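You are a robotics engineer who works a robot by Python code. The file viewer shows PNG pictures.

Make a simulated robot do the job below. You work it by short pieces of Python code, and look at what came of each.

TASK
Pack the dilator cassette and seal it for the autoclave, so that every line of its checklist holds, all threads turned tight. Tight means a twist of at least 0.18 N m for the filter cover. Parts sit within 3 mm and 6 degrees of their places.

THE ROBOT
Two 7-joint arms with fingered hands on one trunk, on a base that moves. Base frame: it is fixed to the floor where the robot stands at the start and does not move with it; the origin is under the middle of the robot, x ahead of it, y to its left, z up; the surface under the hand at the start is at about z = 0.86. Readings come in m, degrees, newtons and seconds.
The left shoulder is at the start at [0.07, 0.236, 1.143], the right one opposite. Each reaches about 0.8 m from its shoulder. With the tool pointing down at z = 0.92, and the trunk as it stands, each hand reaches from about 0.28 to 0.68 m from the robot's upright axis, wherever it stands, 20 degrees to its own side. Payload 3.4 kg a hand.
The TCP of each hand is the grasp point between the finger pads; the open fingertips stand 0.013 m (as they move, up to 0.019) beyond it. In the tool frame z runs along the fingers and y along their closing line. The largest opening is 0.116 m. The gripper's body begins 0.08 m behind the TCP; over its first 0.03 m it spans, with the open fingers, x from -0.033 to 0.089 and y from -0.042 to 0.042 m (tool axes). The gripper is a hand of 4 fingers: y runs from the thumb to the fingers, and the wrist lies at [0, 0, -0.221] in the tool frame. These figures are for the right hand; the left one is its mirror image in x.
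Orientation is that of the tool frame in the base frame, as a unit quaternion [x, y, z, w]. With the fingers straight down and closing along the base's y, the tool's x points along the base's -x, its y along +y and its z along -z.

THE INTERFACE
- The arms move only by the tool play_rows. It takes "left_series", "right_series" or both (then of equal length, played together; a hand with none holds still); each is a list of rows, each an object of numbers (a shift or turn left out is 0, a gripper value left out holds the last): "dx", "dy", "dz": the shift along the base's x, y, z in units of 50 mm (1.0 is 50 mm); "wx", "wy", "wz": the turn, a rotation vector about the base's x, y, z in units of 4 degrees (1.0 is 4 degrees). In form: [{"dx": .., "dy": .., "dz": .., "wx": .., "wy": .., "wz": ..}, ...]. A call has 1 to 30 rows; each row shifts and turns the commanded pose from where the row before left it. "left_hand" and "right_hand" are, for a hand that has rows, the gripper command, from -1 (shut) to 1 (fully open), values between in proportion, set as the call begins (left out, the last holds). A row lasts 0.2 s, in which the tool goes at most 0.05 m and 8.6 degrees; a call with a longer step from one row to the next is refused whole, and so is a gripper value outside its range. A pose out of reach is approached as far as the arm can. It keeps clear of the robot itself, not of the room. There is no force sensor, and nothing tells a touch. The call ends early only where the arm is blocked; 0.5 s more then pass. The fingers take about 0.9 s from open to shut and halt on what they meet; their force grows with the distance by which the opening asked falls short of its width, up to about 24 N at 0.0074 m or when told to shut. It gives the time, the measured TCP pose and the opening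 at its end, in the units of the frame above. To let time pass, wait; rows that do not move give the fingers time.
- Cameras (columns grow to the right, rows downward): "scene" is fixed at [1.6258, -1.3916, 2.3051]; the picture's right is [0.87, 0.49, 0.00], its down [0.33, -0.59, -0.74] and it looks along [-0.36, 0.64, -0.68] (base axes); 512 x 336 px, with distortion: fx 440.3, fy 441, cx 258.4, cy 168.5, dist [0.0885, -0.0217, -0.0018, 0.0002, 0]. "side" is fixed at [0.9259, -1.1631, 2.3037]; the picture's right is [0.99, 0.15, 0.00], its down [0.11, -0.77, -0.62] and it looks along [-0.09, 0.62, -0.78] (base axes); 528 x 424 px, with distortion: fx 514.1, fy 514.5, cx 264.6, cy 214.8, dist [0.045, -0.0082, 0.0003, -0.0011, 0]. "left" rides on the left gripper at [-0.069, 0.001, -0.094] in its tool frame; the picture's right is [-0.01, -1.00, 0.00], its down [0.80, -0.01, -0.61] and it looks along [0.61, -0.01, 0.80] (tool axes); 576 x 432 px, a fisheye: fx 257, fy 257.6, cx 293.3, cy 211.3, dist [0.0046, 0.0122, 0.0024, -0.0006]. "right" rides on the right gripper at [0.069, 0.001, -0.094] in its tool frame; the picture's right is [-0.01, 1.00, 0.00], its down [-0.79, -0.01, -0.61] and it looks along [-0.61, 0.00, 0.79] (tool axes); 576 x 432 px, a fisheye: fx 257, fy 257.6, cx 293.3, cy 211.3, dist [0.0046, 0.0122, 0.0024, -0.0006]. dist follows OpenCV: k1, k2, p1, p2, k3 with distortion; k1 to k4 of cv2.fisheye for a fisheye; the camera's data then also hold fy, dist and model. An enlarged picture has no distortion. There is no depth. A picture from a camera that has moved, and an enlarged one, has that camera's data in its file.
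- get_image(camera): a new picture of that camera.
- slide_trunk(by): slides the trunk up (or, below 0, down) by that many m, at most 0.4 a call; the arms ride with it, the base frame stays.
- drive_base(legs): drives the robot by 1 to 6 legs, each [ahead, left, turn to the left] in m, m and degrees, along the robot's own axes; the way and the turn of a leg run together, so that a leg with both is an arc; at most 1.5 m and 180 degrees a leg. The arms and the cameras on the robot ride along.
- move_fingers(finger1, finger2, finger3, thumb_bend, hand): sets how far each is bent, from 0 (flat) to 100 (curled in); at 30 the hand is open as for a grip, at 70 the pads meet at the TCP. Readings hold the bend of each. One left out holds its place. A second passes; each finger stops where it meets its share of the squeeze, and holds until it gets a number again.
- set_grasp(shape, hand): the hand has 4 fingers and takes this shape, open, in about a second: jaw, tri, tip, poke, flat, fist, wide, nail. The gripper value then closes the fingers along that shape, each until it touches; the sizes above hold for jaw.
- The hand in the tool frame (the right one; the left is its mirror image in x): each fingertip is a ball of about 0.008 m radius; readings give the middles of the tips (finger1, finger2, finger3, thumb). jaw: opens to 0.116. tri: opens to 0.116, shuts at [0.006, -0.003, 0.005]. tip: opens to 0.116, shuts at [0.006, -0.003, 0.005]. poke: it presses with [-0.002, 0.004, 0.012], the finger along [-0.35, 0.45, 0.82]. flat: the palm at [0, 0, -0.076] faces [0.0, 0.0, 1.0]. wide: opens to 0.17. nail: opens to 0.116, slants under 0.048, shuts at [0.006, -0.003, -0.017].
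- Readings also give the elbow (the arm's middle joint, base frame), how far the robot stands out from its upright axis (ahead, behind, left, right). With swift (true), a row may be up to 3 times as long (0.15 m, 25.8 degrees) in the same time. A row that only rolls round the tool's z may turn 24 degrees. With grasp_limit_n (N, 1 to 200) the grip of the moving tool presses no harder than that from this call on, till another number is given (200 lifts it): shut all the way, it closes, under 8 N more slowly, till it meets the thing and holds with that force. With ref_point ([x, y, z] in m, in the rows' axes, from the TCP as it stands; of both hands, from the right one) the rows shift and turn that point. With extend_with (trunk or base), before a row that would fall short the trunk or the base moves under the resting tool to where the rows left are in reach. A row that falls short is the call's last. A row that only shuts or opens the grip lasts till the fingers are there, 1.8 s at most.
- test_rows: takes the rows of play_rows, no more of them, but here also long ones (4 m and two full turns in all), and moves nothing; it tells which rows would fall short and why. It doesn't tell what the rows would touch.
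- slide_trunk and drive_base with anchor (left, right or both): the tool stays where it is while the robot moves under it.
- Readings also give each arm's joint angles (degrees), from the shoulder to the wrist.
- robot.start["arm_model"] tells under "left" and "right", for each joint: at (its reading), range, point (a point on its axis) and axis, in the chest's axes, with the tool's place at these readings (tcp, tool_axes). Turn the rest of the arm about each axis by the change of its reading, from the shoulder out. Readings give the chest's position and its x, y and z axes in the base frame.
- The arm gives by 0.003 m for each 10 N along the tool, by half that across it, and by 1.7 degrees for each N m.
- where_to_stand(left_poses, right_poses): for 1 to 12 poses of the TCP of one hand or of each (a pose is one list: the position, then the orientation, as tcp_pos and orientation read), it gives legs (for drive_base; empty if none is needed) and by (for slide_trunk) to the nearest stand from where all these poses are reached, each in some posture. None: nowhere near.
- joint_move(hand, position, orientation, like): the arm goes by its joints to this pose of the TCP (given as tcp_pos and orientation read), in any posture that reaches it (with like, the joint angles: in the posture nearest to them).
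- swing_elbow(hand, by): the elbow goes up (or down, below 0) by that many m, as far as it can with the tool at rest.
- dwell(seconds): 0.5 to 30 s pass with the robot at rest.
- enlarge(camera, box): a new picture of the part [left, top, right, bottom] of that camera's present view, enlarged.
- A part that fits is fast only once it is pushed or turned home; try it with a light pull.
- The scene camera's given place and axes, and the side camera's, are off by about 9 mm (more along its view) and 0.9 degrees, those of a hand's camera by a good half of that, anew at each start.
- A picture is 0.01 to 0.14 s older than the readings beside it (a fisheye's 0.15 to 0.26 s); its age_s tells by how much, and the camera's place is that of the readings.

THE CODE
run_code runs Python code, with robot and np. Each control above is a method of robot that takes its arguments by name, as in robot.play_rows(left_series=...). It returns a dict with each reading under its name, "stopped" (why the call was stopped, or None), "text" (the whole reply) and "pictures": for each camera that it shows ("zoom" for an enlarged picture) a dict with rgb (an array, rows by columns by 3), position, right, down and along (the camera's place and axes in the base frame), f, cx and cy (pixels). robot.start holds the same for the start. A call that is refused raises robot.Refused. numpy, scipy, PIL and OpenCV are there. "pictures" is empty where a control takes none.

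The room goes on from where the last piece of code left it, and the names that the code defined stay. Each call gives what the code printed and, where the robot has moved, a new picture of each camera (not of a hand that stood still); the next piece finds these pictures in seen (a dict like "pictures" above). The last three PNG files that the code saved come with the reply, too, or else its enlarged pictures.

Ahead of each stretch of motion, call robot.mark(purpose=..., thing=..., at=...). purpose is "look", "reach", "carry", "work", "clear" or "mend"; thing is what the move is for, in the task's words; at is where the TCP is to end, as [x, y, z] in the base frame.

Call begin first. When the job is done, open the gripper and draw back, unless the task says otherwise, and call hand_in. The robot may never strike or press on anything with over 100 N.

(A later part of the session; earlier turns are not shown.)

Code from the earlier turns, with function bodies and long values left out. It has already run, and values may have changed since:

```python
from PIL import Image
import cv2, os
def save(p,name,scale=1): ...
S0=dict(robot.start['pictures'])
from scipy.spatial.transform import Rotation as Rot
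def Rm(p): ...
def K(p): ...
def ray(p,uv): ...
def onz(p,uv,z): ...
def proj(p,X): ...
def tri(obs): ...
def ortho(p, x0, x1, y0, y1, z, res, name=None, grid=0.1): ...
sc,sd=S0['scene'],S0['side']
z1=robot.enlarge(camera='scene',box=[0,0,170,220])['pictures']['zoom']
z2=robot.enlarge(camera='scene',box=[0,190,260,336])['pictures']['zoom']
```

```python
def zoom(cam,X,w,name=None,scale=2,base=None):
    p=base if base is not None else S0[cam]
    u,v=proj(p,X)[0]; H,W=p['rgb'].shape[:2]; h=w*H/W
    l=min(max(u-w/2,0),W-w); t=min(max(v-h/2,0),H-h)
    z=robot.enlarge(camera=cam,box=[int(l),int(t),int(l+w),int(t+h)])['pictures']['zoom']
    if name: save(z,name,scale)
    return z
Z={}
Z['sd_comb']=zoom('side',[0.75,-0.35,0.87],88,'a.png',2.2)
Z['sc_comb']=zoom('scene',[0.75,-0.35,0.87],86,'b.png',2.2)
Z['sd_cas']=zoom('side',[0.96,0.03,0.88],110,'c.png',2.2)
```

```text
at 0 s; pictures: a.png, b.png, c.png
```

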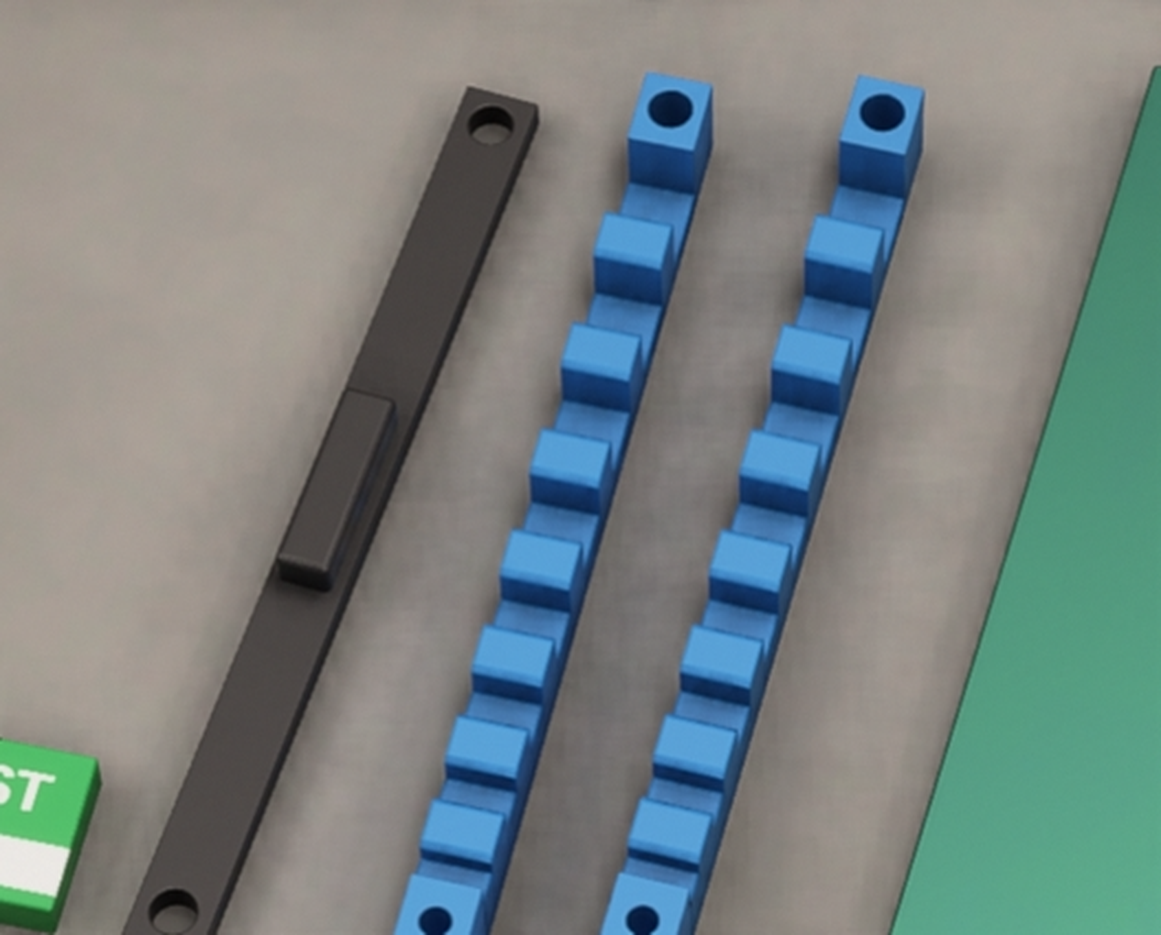

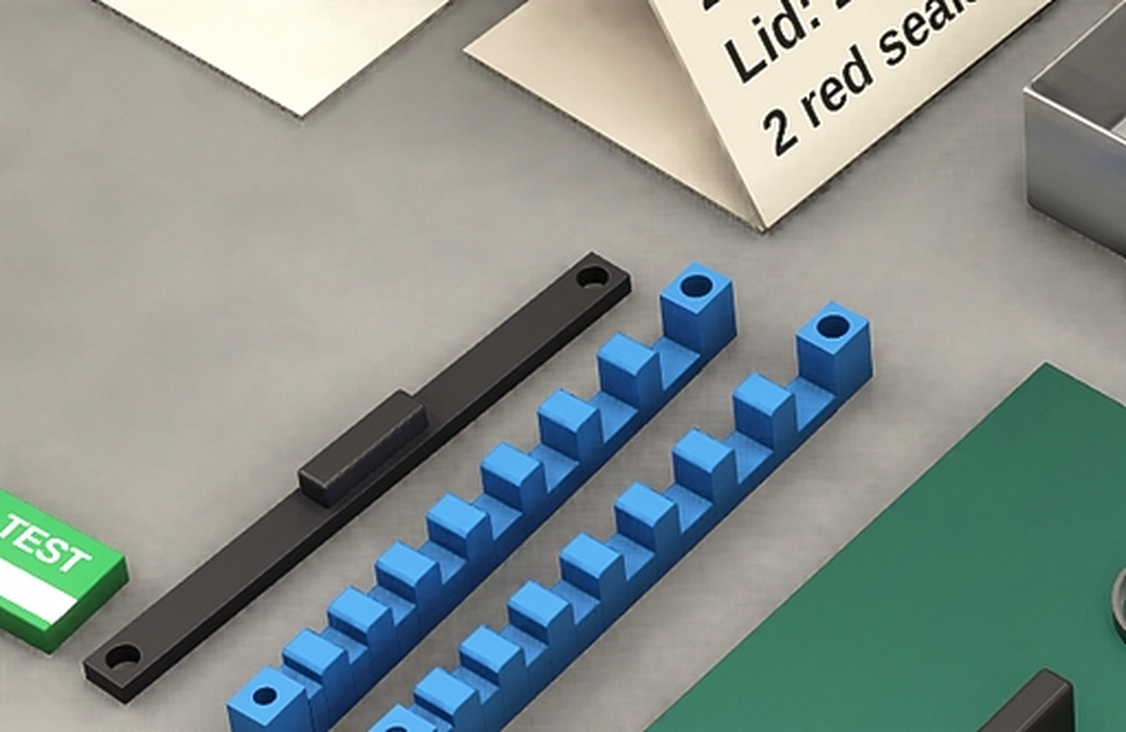

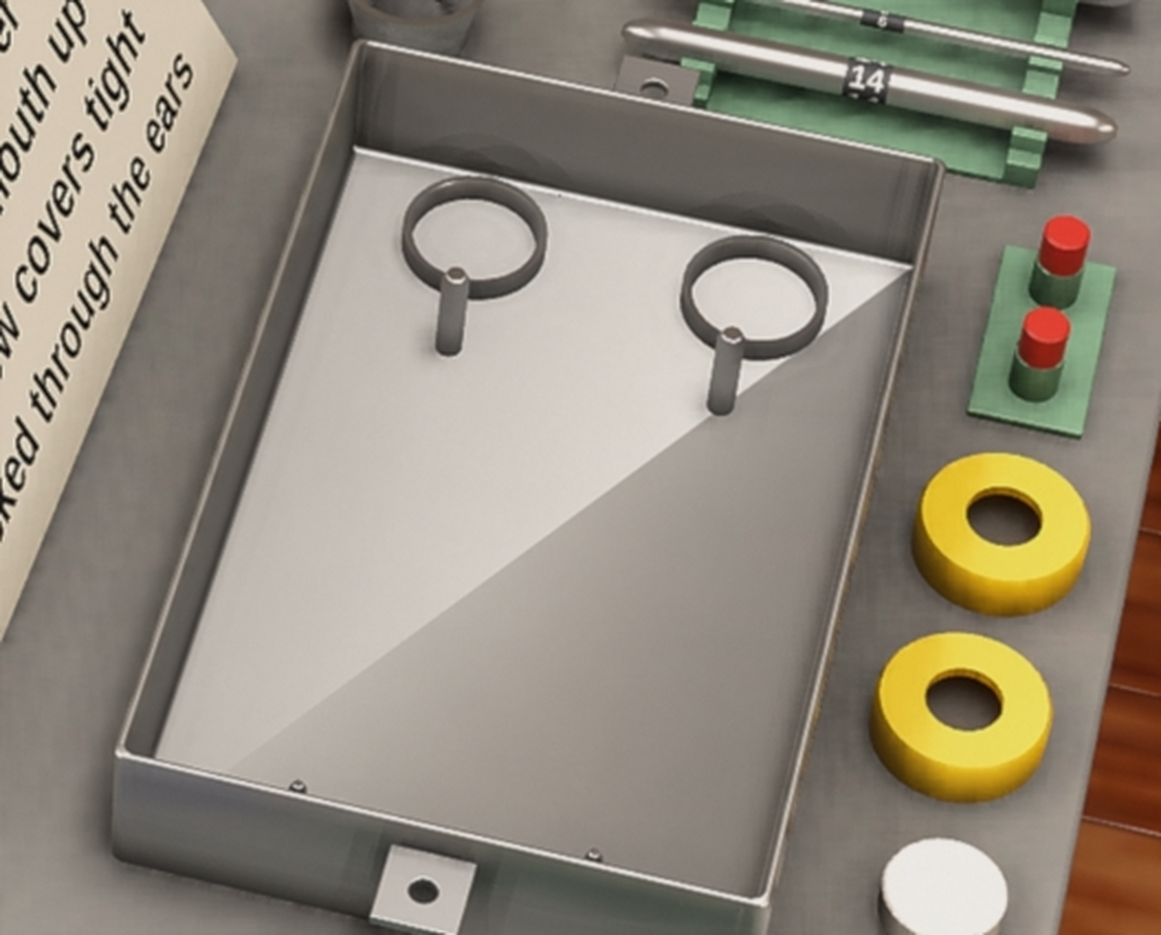

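```python
Z['sc_cas']=zoom('scene',[0.98,0.0,0.88],100,'a.png',2.4)
Z['sd_dil']=zoom('side',[1.05,0.38,0.87],88,'b.png',2.4)
Z['sc_dil']=zoom('scene',[1.05,0.36,0.87],86,'c.png',2.4)
```

```text
at 0 s; pictures: a.png, b.png, c.png
```

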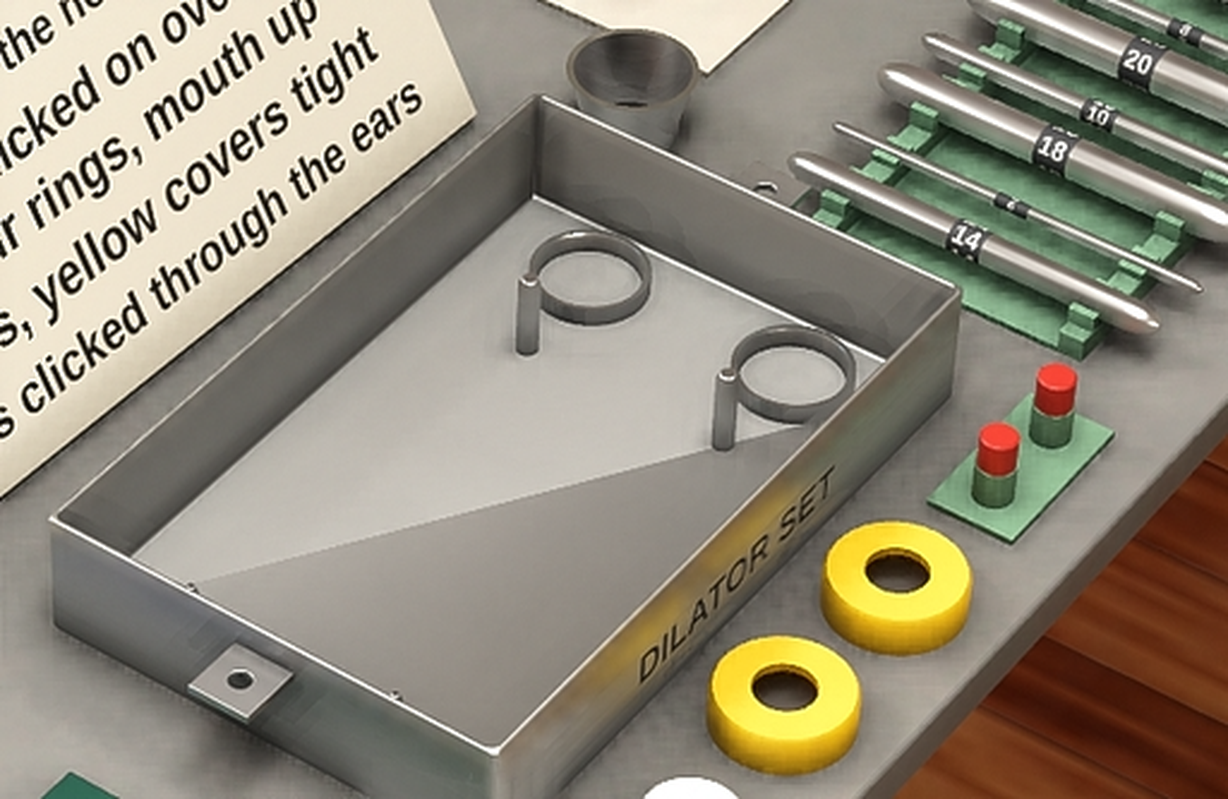

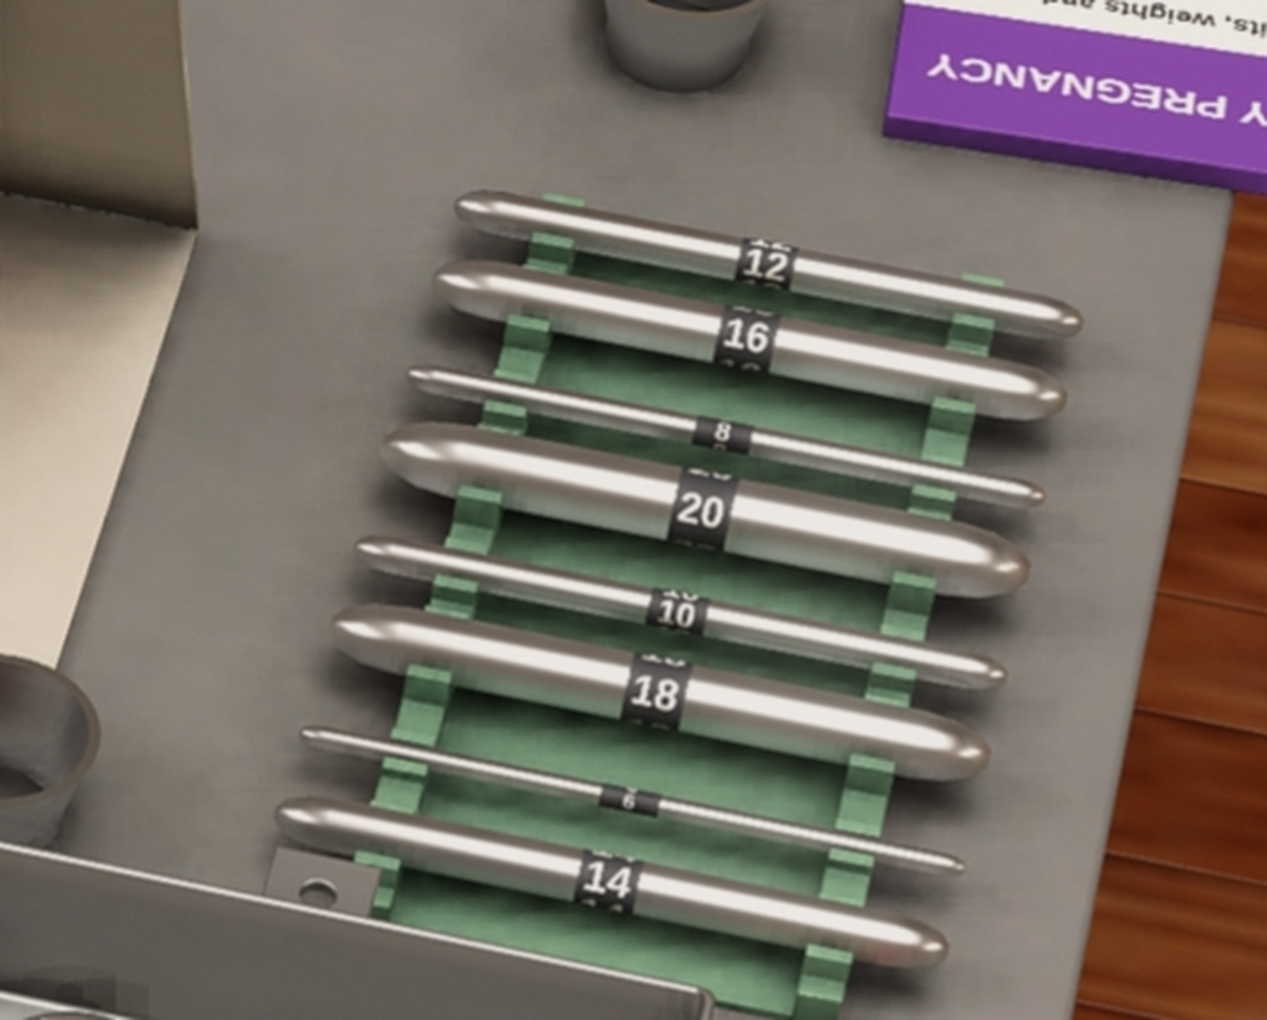

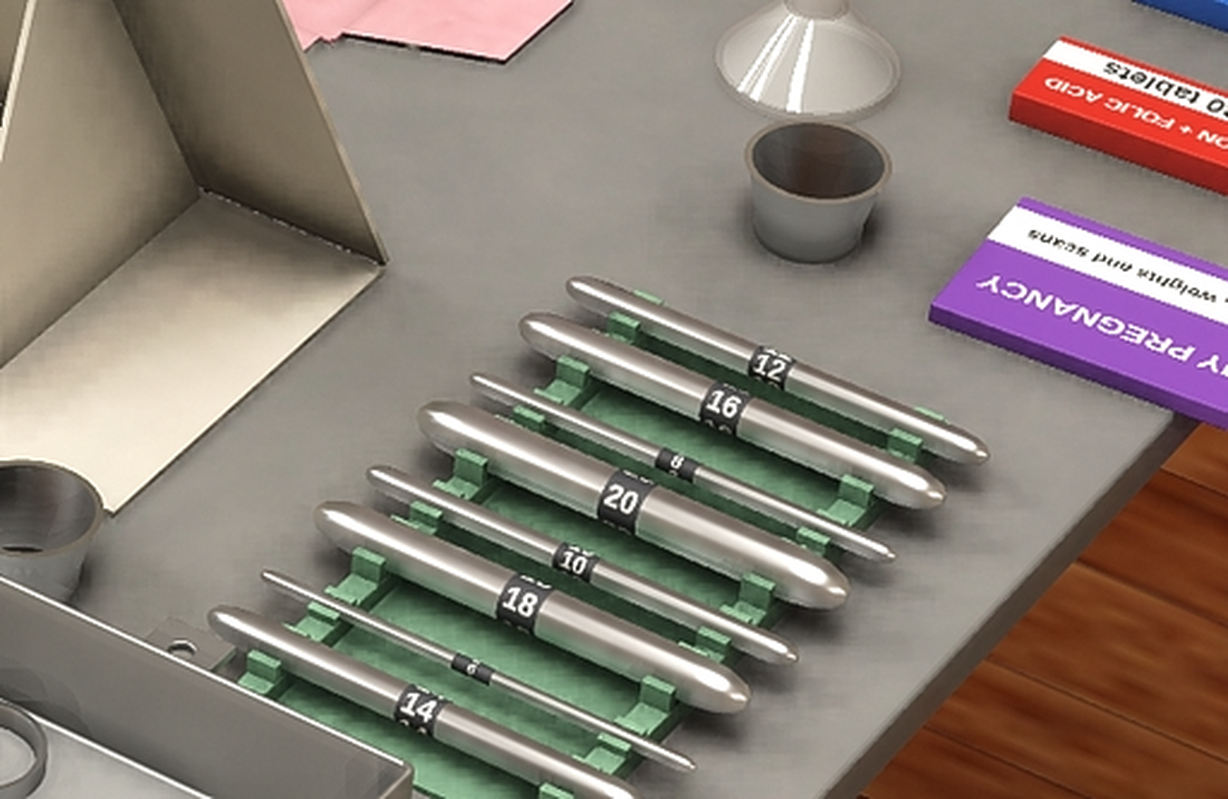

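```python
Z['sd_bar']=zoom('side',[0.25,-0.10,0.87],100,'a.png',2)
Z['sc_bar']=zoom('scene',[0.25,-0.10,0.87],90,'b.png',2)
Z['r_bar']=robot.enlarge(camera='right',box=[270,0,470,120])['pictures']['zoom']; save(Z['r_bar'],'c.png',2)
print({a:b for a,b in Z['r_bar'].items() if a!='rgb'})
```

```text
{'position': array([ 0.2959, -0.1882,  1.2252]), 'right': array([0.009 , 1.    , 0.0001]), 'down': array([ 0.7959, -0.0072,  0.6053]), 'along': array([ 0.6053, -0.0055, -0.7959]), 'f': 468.4, 'cx': 54.7, 'cy': 685.6, 'age_s': 0.222}
at 0 s; pictures: a.png, b.png, c.png
```

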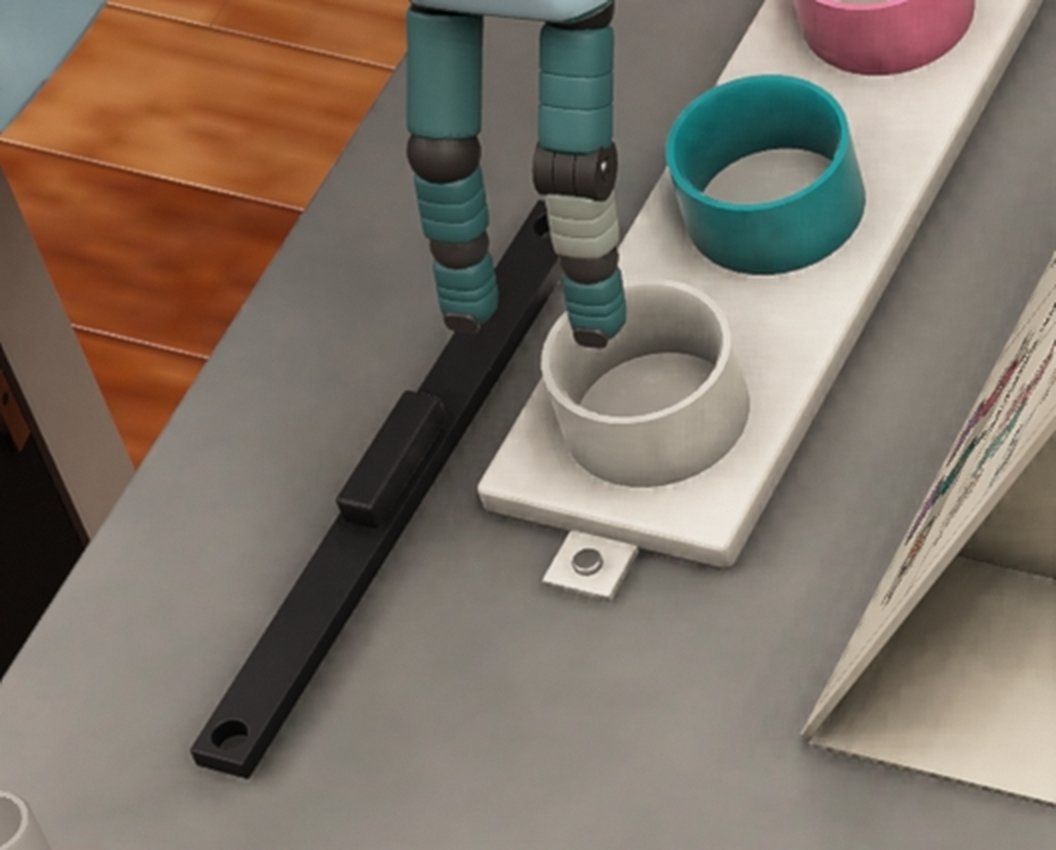

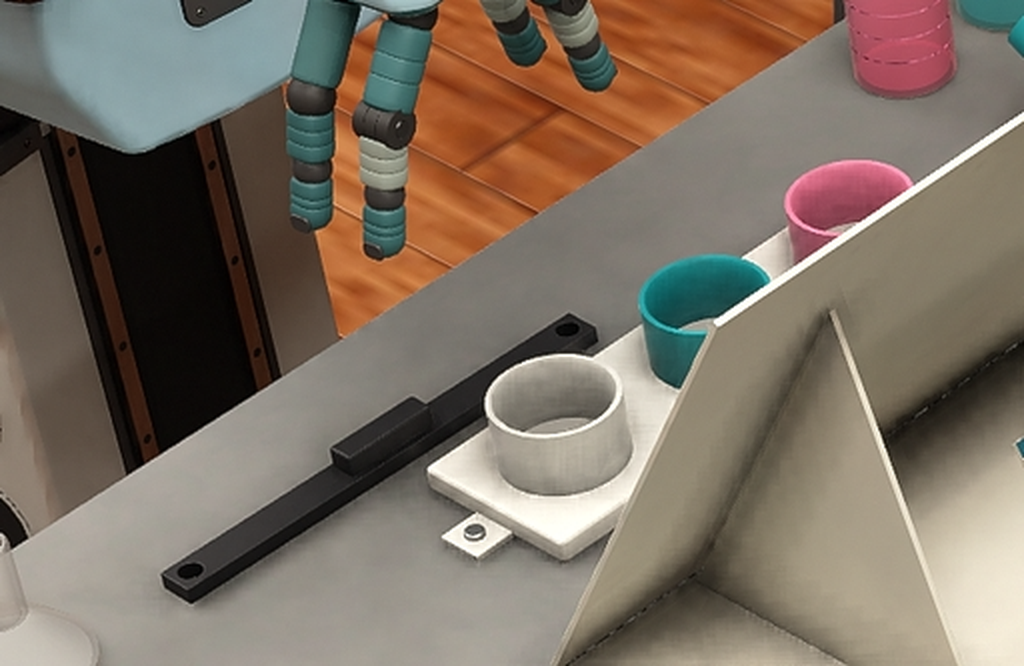

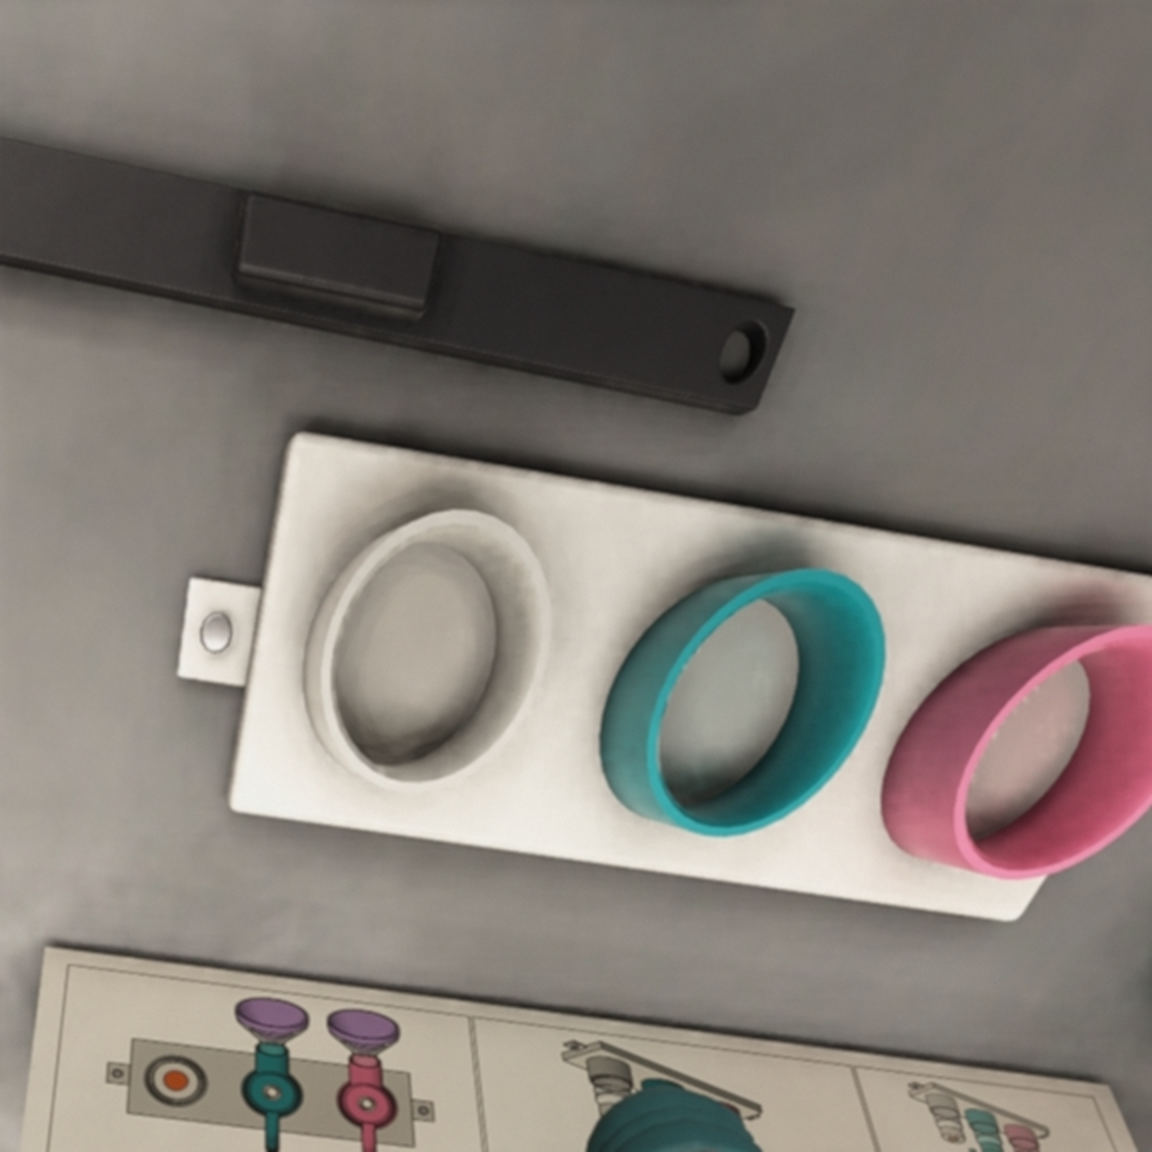

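```python
Z['l_bar']=robot.enlarge(camera='left',box=[335,180,535,300])['pictures']['zoom']; save(Z['l_bar'],'a.png',2)
Z['r_far']=robot.enlarge(camera='right',box=[180,230,270,340])['pictures']['zoom']; save(Z['r_far'],'b.png',2)
Z['r_bar2']=robot.enlarge(camera='right',box=[200,0,420,110])['pictures']['zoom']; save(Z['r_bar2'],'c.png',2)
```

```text
at 0 s; pictures: a.png, b.png, c.png
```

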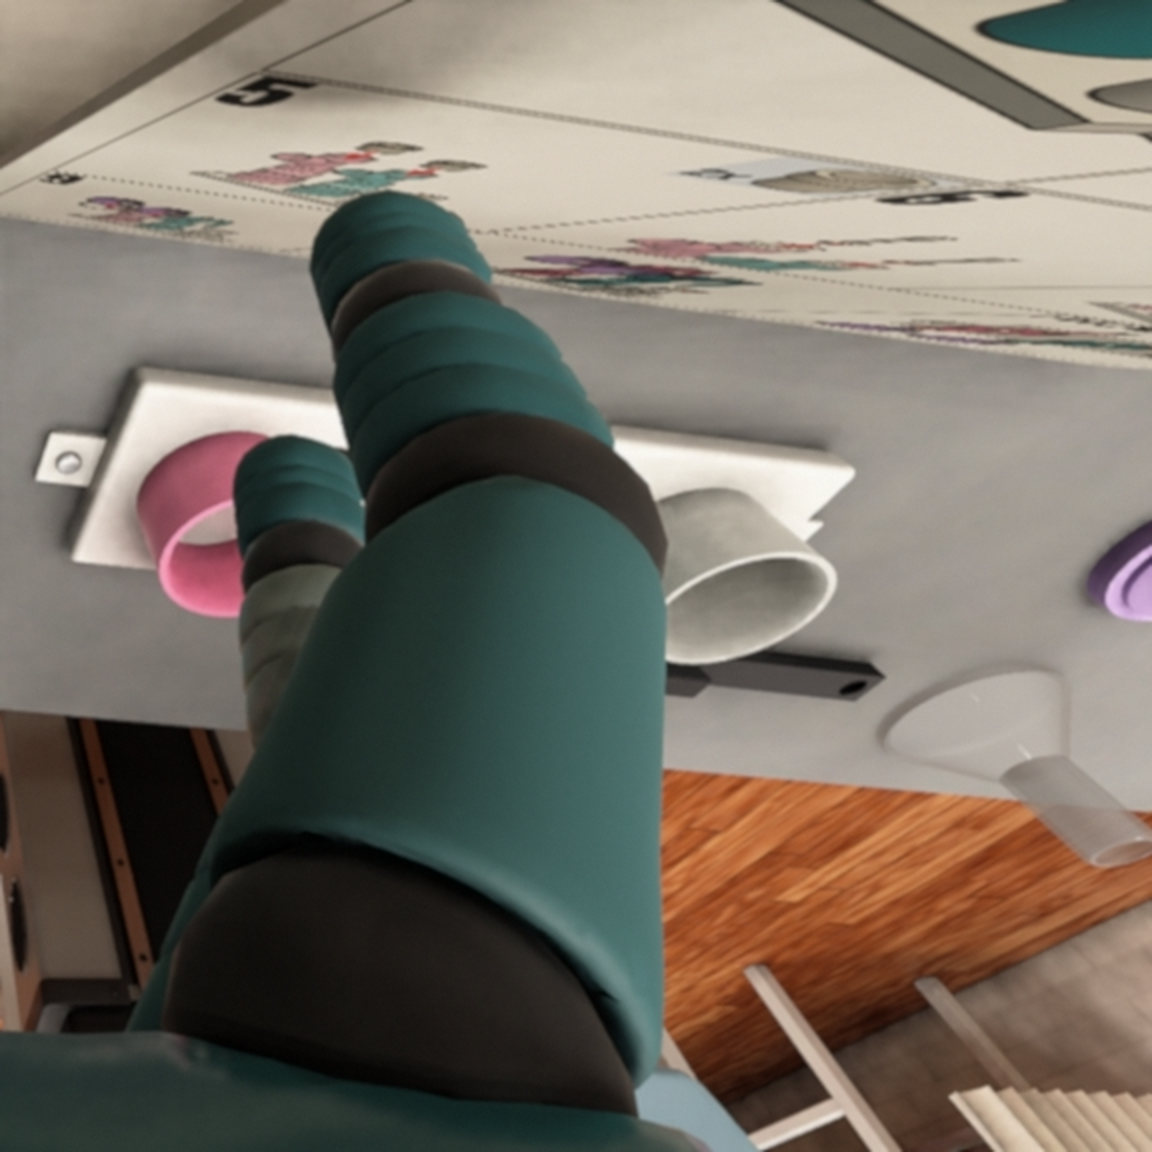

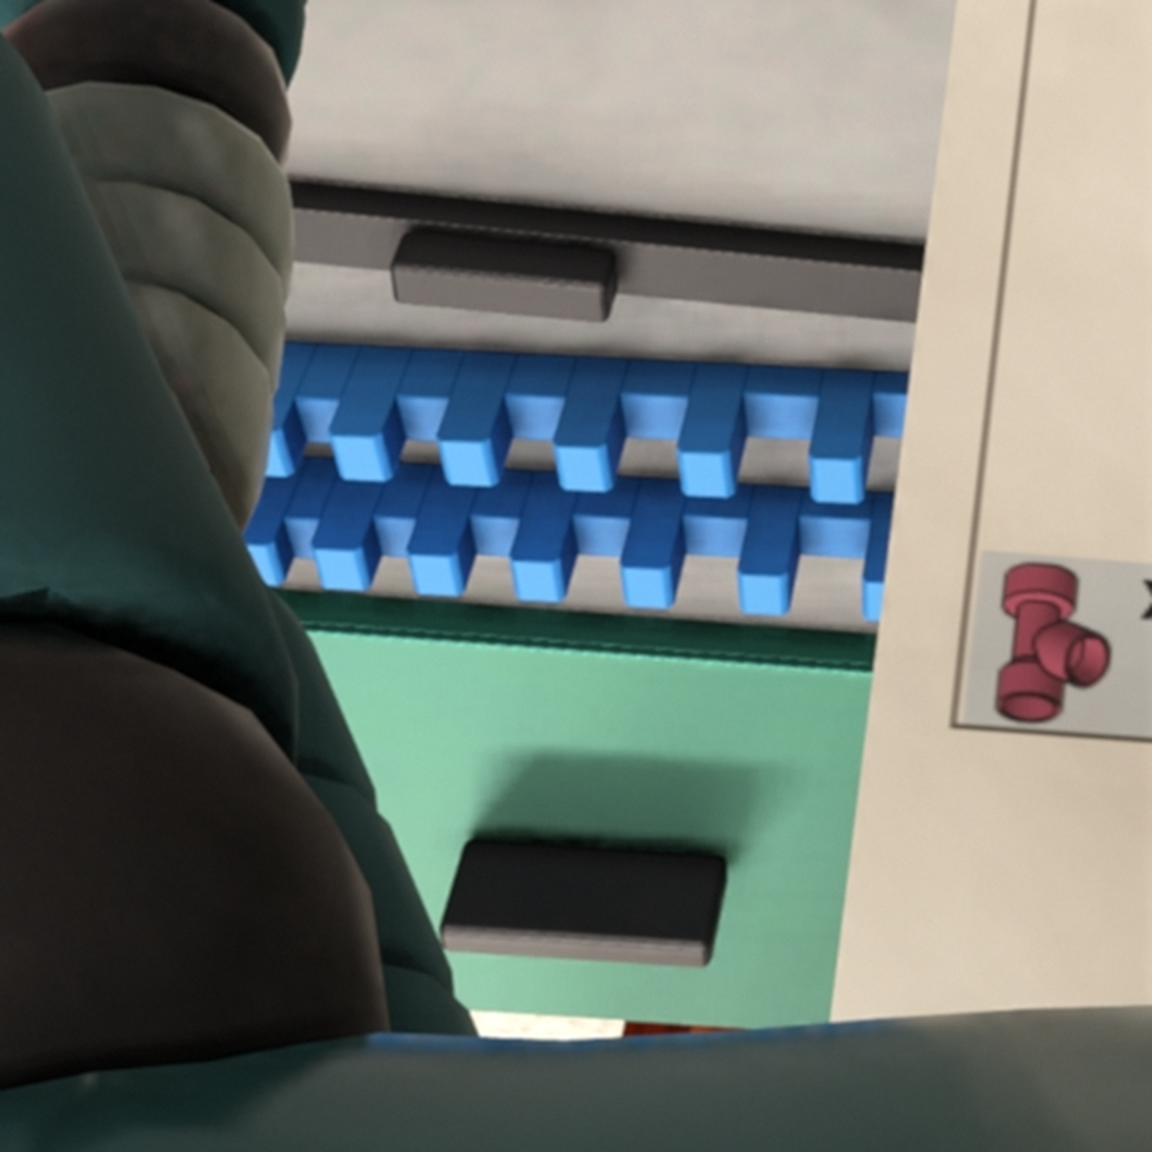

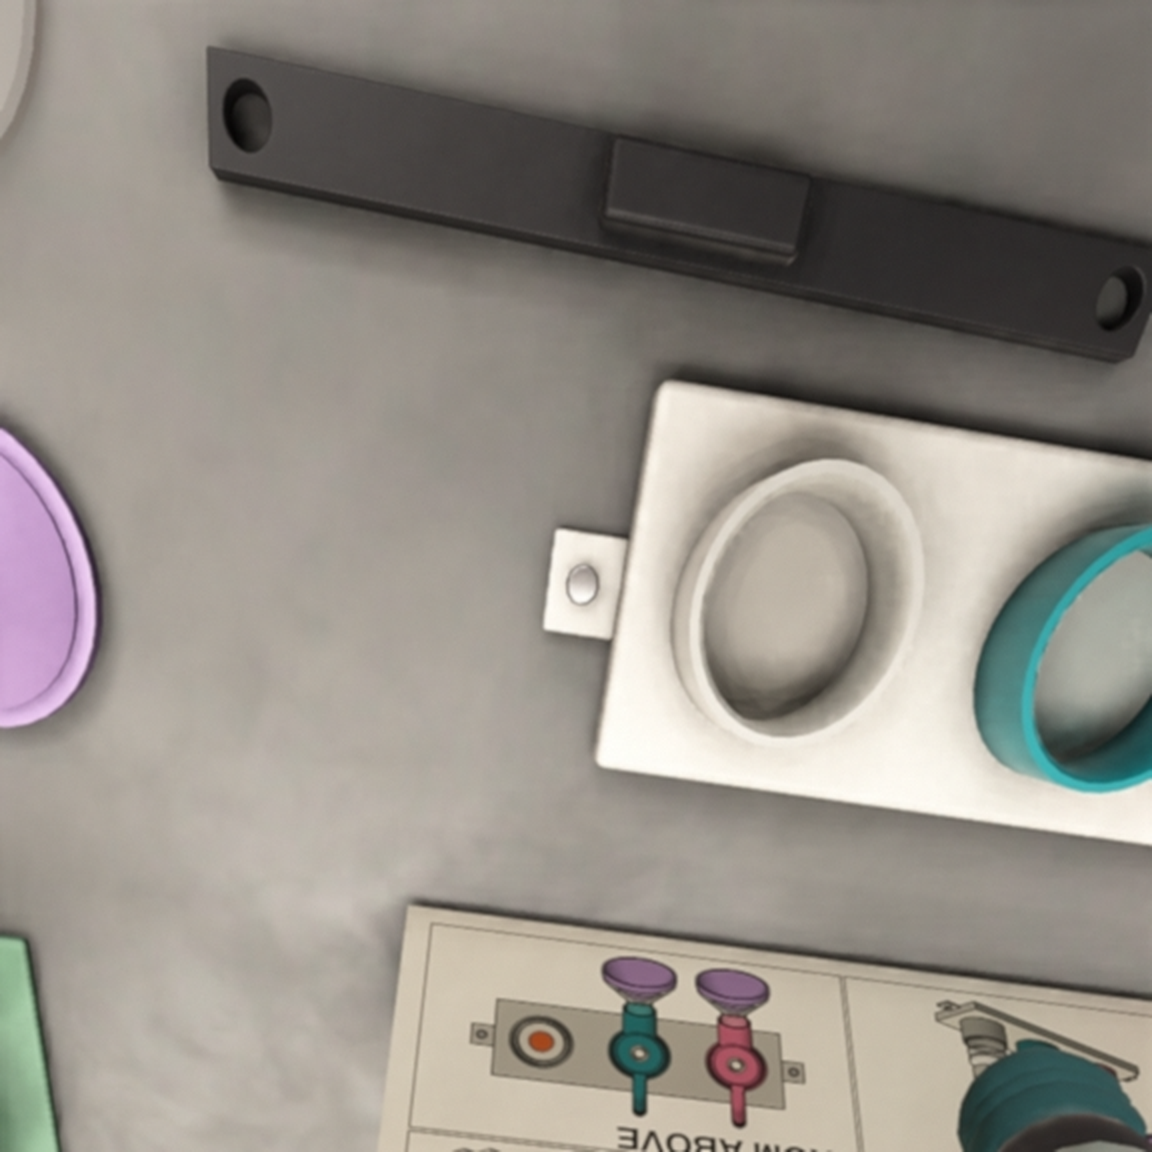

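```python
from scipy.optimize import least_squares
CAL={c:np.zeros(6) for c in ('scene','side','left','right')}
def fix(p,cam,cal=None):
    c=(cal or CAL)[cam]; R=Rm(p)
    U,_,Vt=np.linalg.svd(R); R=U@Vt
    R2=Rot.from_rotvec(c[:3]).as_matrix()@R
    q=dict(p); q['right'],q['down'],q['along']=R2; q['position']=np.array(p['position'])+R.T@c[3:]
    return q
OBS=[]  # (point, cam, picture, uv, sigma px)
def ob(cam,p,scale,sig=0.7,**pts):
    for n,uv in pts.items(): OBS.append((n,cam,{k:v for k,v in p.items() if k!='rgb'},(np.array(uv,float)+.5)/scale-.5,sig))
PRI={} # point -> (xyz, sigma xyz)
def BA(obs=None,extra=None,verbose=True):
    obs=obs or OBS
    names=sorted({o[0] for o in obs if sum(q[0]==o[0] for q in obs)>1 or o[0] in PRI})
    obs=[o for o in obs if o[0] in names]
    cams=list(CAL)
    X0=[]
    for n in names:
        oo=[(fix(o[2],o[1]),o[3]) for o in obs if o[0]==n]
        X0.append(tri(oo)[0] if len(oo)>1 else PRI[n][0])
    x0=np.r_[np.concatenate([CAL[c] for c in cams]),np.ravel(X0)]
    sg={'scene':[.01]*3+[.006,.006,.012],'side':[.01]*3+[.006,.006,.012],'left':[.006]*3+[.003,.003,.005],'right':[.006]*3+[.003,.003,.005]}
    def res(x):
        cal={c:x[6*i:6*i+6] for i,c in enumerate(cams)}; X=dict(zip(names,x[24:].reshape(-1,3))); r=[]
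        for n,c,p,uv,s in obs: r.append((proj(fix(p,c,cal),X[n])[0]-uv)/s)
        for c in cams: r.append(cal[c]/sg[c])
        for n in names:
            if n in PRI: r.append((X[n]-PRI[n][0])/PRI[n][1])
        if extra: r.append(np.array(extra(X)))
        return np.concatenate(r)
    s=least_squares(res,x0,loss='soft_l1',f_scale=2,x_scale=0.001)
    for i,c in enumerate(cams): CAL[c]=s.x[6*i:6*i+6]
    X=dict(zip(names,s.x[24:].reshape(-1,3)))
    r=res(s.x)[:2*len(obs)].reshape(-1,2)
    if verbose:
        for c in cams: print(c,np.degrees(CAL[c][:3]),CAL[c][3:]*1000)
        for n in names: print(n,X[n],[ (o[1],round(float(np.hypot(*rr)*o[4]),1)) for o,rr in zip(obs,r) if o[0]==n])
    return X
ob('side',Z['sd_bar'],2,b1a=(230,735),screw=(587,560),card1=(805,737),ear1=(542,581),b1c=(191,750),f3=(466,308),f4=(594,324))
ob('scene',Z['sc_bar'],2,b1a=(189,569),b1b=(567,327),screw=(474,530),ear1=(442,538),b1c=(162,573))
ob('right',Z['r_bar2'],2,b1a=(247,115),b1b=(1119,298),screw=(582,583),card1=(410,905),ear1=(556,529),b1c=(208,46))
ob('left',Z['l_bar'],2,b1a=(853,687))
ob('side',Z['sd_comb'],2.2,b2a=(174,910),b2b=(490,124),c1b=(670,108),c2b=(882,112),c1a=(435,920),c2a=(642,919),lidc=(1155,67))
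ob('scene',Z['sc_comb'],2.2,b2a=(122,656),b2b=(592,277),c1b=(696,286),c2b=(833,326),c1a=(264,695),lidc=(1046,363))
ob('side',Z['sd_cas'],2.2,p1b=(455,273),p2b=(732,333),p1a=(297,786),p2a=(594,854),earA=(423,891),earB=(654,89),s1=(1045,324),s2=(1064,233),y1=(964,701),y2=(1004,517))
ob('scene',Z['sc_cas'],2.4,p1b=(529,278),p2b=(727,373),earA=(240,680),earB=(765,189),s1=(999,437),s2=(1056,377),y1=(785,688),y2=(897,569))
ob('side',Z['sd_dil'],2.4,sig=1.0,book=(885,115),cardc=(196,230),d6a=(301,733),d6b=(966,866))
ob('scene',Z['sc_dil'],2.4,sig=1.0,book=(930,304),cardc=(385,264),d6a=(262,574),d6b=(697,768))
ob('scene',sc,2.5,t1=(161,456),t2=(677,124),t3=(1012,242))
ob('side',sd,2.5,t1=(65,767),t2=(527,54),t3=(1017,132))
ob('right',S0['right'],2.2,sig=1.0,purple=(387,103))
ob('side',sd,2.5,purple=(261,665))
R0=Rot.from_quat(robot.start['right_orientation'])
ft=np.array(robot.start['right_tcp_pos'])+R0.apply(robot.start['right_fingertips'])
print(ft)
ob('scene',Z['sc_bar'],2,sig=2,f3=(312,213),f4=(385,240),f1=(524,46),f2=(595,72))
for n,i in (('f1',0),('f2',1),('f3',3),('f4',2)): PRI[n]=(ft[i],np.full(3,.0015))
def flat(X): 
    zs=[X[n][2] for n in ('t1','t2','t3','card1','cardc')]
    return [(z-np.mean(zs))/.001 for z in zs]+[(X['b1a'][2]-X[n][2])/.0005 for n in ('b1b','b2a','b2b')]
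X=BA(extra=flat)
```

```text
[[ 0.3448 -0.1228  1.1255]
 [ 0.3834 -0.122   1.1253]
 [ 0.3821 -0.2558  1.1261]
 [ 0.3454 -0.2549  1.1254]]
scene [-0.9548 -0.2953 -0.2177] [ 0.8946 -0.2297  0.3148]
side [ 0.3279  0.0152 -0.0648] [ 2.4638 -2.3791  8.0046]
left [ 0.085   0.0212 -0.099 ] [-0.2238  0.8599 -0.0227]
right [ 0.0993  0.0288 -0.1386] [ 1.1034  2.6203 -3.7663]
b1a [ 0.2006 -0.2403  0.8685] [('side', 0.2), ('scene', 0.8), ('right', 0.3), ('left', 0.0)]
b1b [ 0.2333 -0.0183  0.8684] [('scene', 0.2), ('right', 0.1)]
b1c [ 0.1902 -0.2477  0.8681] [('side', 0.1), ('scene', 0.4), ('right', 0.2)]
b2a [ 0.6783 -0.4807  0.8686] [('side', 0.3), ('scene', 0.4)]
b2b [ 0.713  -0.26    0.8684] [('side', 0.1), ('scene', 0.2)]
book [1.1139 0.5444 0.867 ] [('side', 0.1), ('scene', 0.1)]
c1a [ 0.7407 -0.4836  0.8877] [('side', 0.1), ('scene', 0.2)]
c1b [ 0.7587 -0.2605  0.8868] [('side', 0.2), ('scene', 0.2)]
c2b [ 0.8105 -0.2541  0.8869] [('side', 0.0), ('scene', 0.0)]
card1 [ 0.3801 -0.2106  0.8622] [('side', 0.1), ('right', 0.1)]
cardc [0.9198 0.4715 0.8625] [('side', 0.3), ('scene', 0.5)]
d6a [0.9635 0.2627 0.8741] [('side', 0.0), ('scene', 0.1)]
d6b [1.1408 0.2397 0.8735] [('side', 0.1), ('scene', 0.1)]
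ear1 [ 0.2772 -0.1623  0.8617] [('side', 0.6), ('scene', 0.5), ('right', 0.2)]
earA [ 0.9232 -0.1768  0.9047] [('side', 0.0), ('scene', 0.0)]
earB [0.9709 0.1749 0.9054] [('side', 0.0), ('scene', 0.0)]
f1 [ 0.345  -0.1224  1.1258] [('scene', 0.8)]
f2 [ 0.3831 -0.1221  1.1256] [('scene', 0.6)]
f3 [ 0.345  -0.2555  1.1249] [('side', 0.2), ('scene', 1.9)]
f4 [ 0.3823 -0.2562  1.1253] [('side', 0.3), ('scene', 2.9)]
lidc [ 0.8749 -0.2205  0.8707] [('side', 0.2), ('scene', 0.2)]
p1b [0.9096 0.0833 0.9007] [('side', 0.2), ('scene', 0.3)]
p2b [1.0048 0.0694 0.9013] [('side', 0.2), ('scene', 0.2)]
purple [ 0.2849 -0.3383  0.8922] [('right', 0.3), ('side', 0.3)]
s1 [1.1107 0.0966 0.8925] [('side', 0.2), ('scene', 0.3)]
s2 [1.1162 0.1398 0.8924] [('side', 0.1), ('scene', 0.2)]
screw [ 0.29   -0.1542  0.8651] [('side', 0.4), ('scene', 0.1), ('right', 0.2)]
t1 [ 0.084  -0.4986  0.8622] [('scene', 0.6), ('side', 0.3)]
t2 [0.3104 1.1525 0.8624] [('scene', 1.3), ('side', 0.6)]
t3 [1.2807 1.0204 0.8623] [('scene', 0.6), ('side', 0.4)]
y1 [ 1.0908 -0.0559  0.8763] [('side', 0.2), ('scene', 0.3)]
y2 [1.1013 0.0225 0.8776] [('side', 0.3), ('scene', 0.4)]
at 0 s; pictures: none, as the robot has not moved
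```

```python
TZ=0.8615
a=robot.enlarge(camera='left',box=[450,270,576,420])['pictures']['zoom']; save(a,'a.png',2); Z['l_back']=a
b=robot.enlarge(camera='right',box=[0,130,130,420])['pictures']['zoom']; save(b,'b.png',2); Z['r_side']=b
scf,sdf=fix(sc,'scene'),fix(sd,'side')
print('rear table legs',onz(scf,np.array([[100,480],[25,428]])/2.5,0), 'lamp',onz(scf,np.array([[75,308],[160,248]])/2.5,0))
lf=fix(Z['l_bar'],'left')
print('legs from left cam',onz(lf,np.array([[755,972],[925,985],[1150,905]])/2,0))
print('yellow corner',tri([(scf,np.array([220,518])/2.5),(sdf,np.array([188,829])/2.5)]))
print('checklist top',tri([(scf,np.array([489,364])/2.5),(sdf,np.array([544,516])/2.5)]),tri([(scf,np.array([637,266])/2.5),(sdf,np.array([650,298])/2.5)]))
print('checklist bottom',onz(sdf,np.array([[634,633],[723,418]])/2.5,TZ))
print('pump top',tri([(scf,np.array([569,241])/2.5),(sdf,np.array([558,281])/2.5)]))
print('carton card top',tri([(scf,np.array([747,243])/2.5),(sdf,np.array([797,240])/2.5)]))
```

```text
rear table legs [[-0.8998 -0.1275  0.    ]
 [-1.2743 -0.0776  0.    ]] lamp [[-1.6534  0.4233  0.    ]
 [-1.6973  0.8387  0.    ]]
legs from left cam [[-2.294  -2.3876  0.    ]
 [-2.3784 -2.9379  0.    ]
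 [-1.8814 -3.1676  0.    ]]
yellow corner (array([ 0.2265, -0.5209,  0.7794]), [0.0016406881555205174, 0.00164068815552047])
checklist top (array([ 0.6399, -0.1921,  1.0816]), [0.0014463726512696478, 0.001446372651269629]) (array([0.7054, 0.2289, 1.0683]), [0.002299545553168851, 0.0022995455531688515])
checklist bottom [[ 0.7483 -0.2015  0.8615]
 [ 0.8207  0.2104  0.8615]]
pump top (array([0.5852, 0.1736, 1.1248]), [0.007244333117576848, 0.007244333117576826])
carton card top (array([0.9043, 0.309 , 1.1349]), [0.0014352762487086575, 0.001435276248708719])
at 0 s; pictures: a.png, b.png
```

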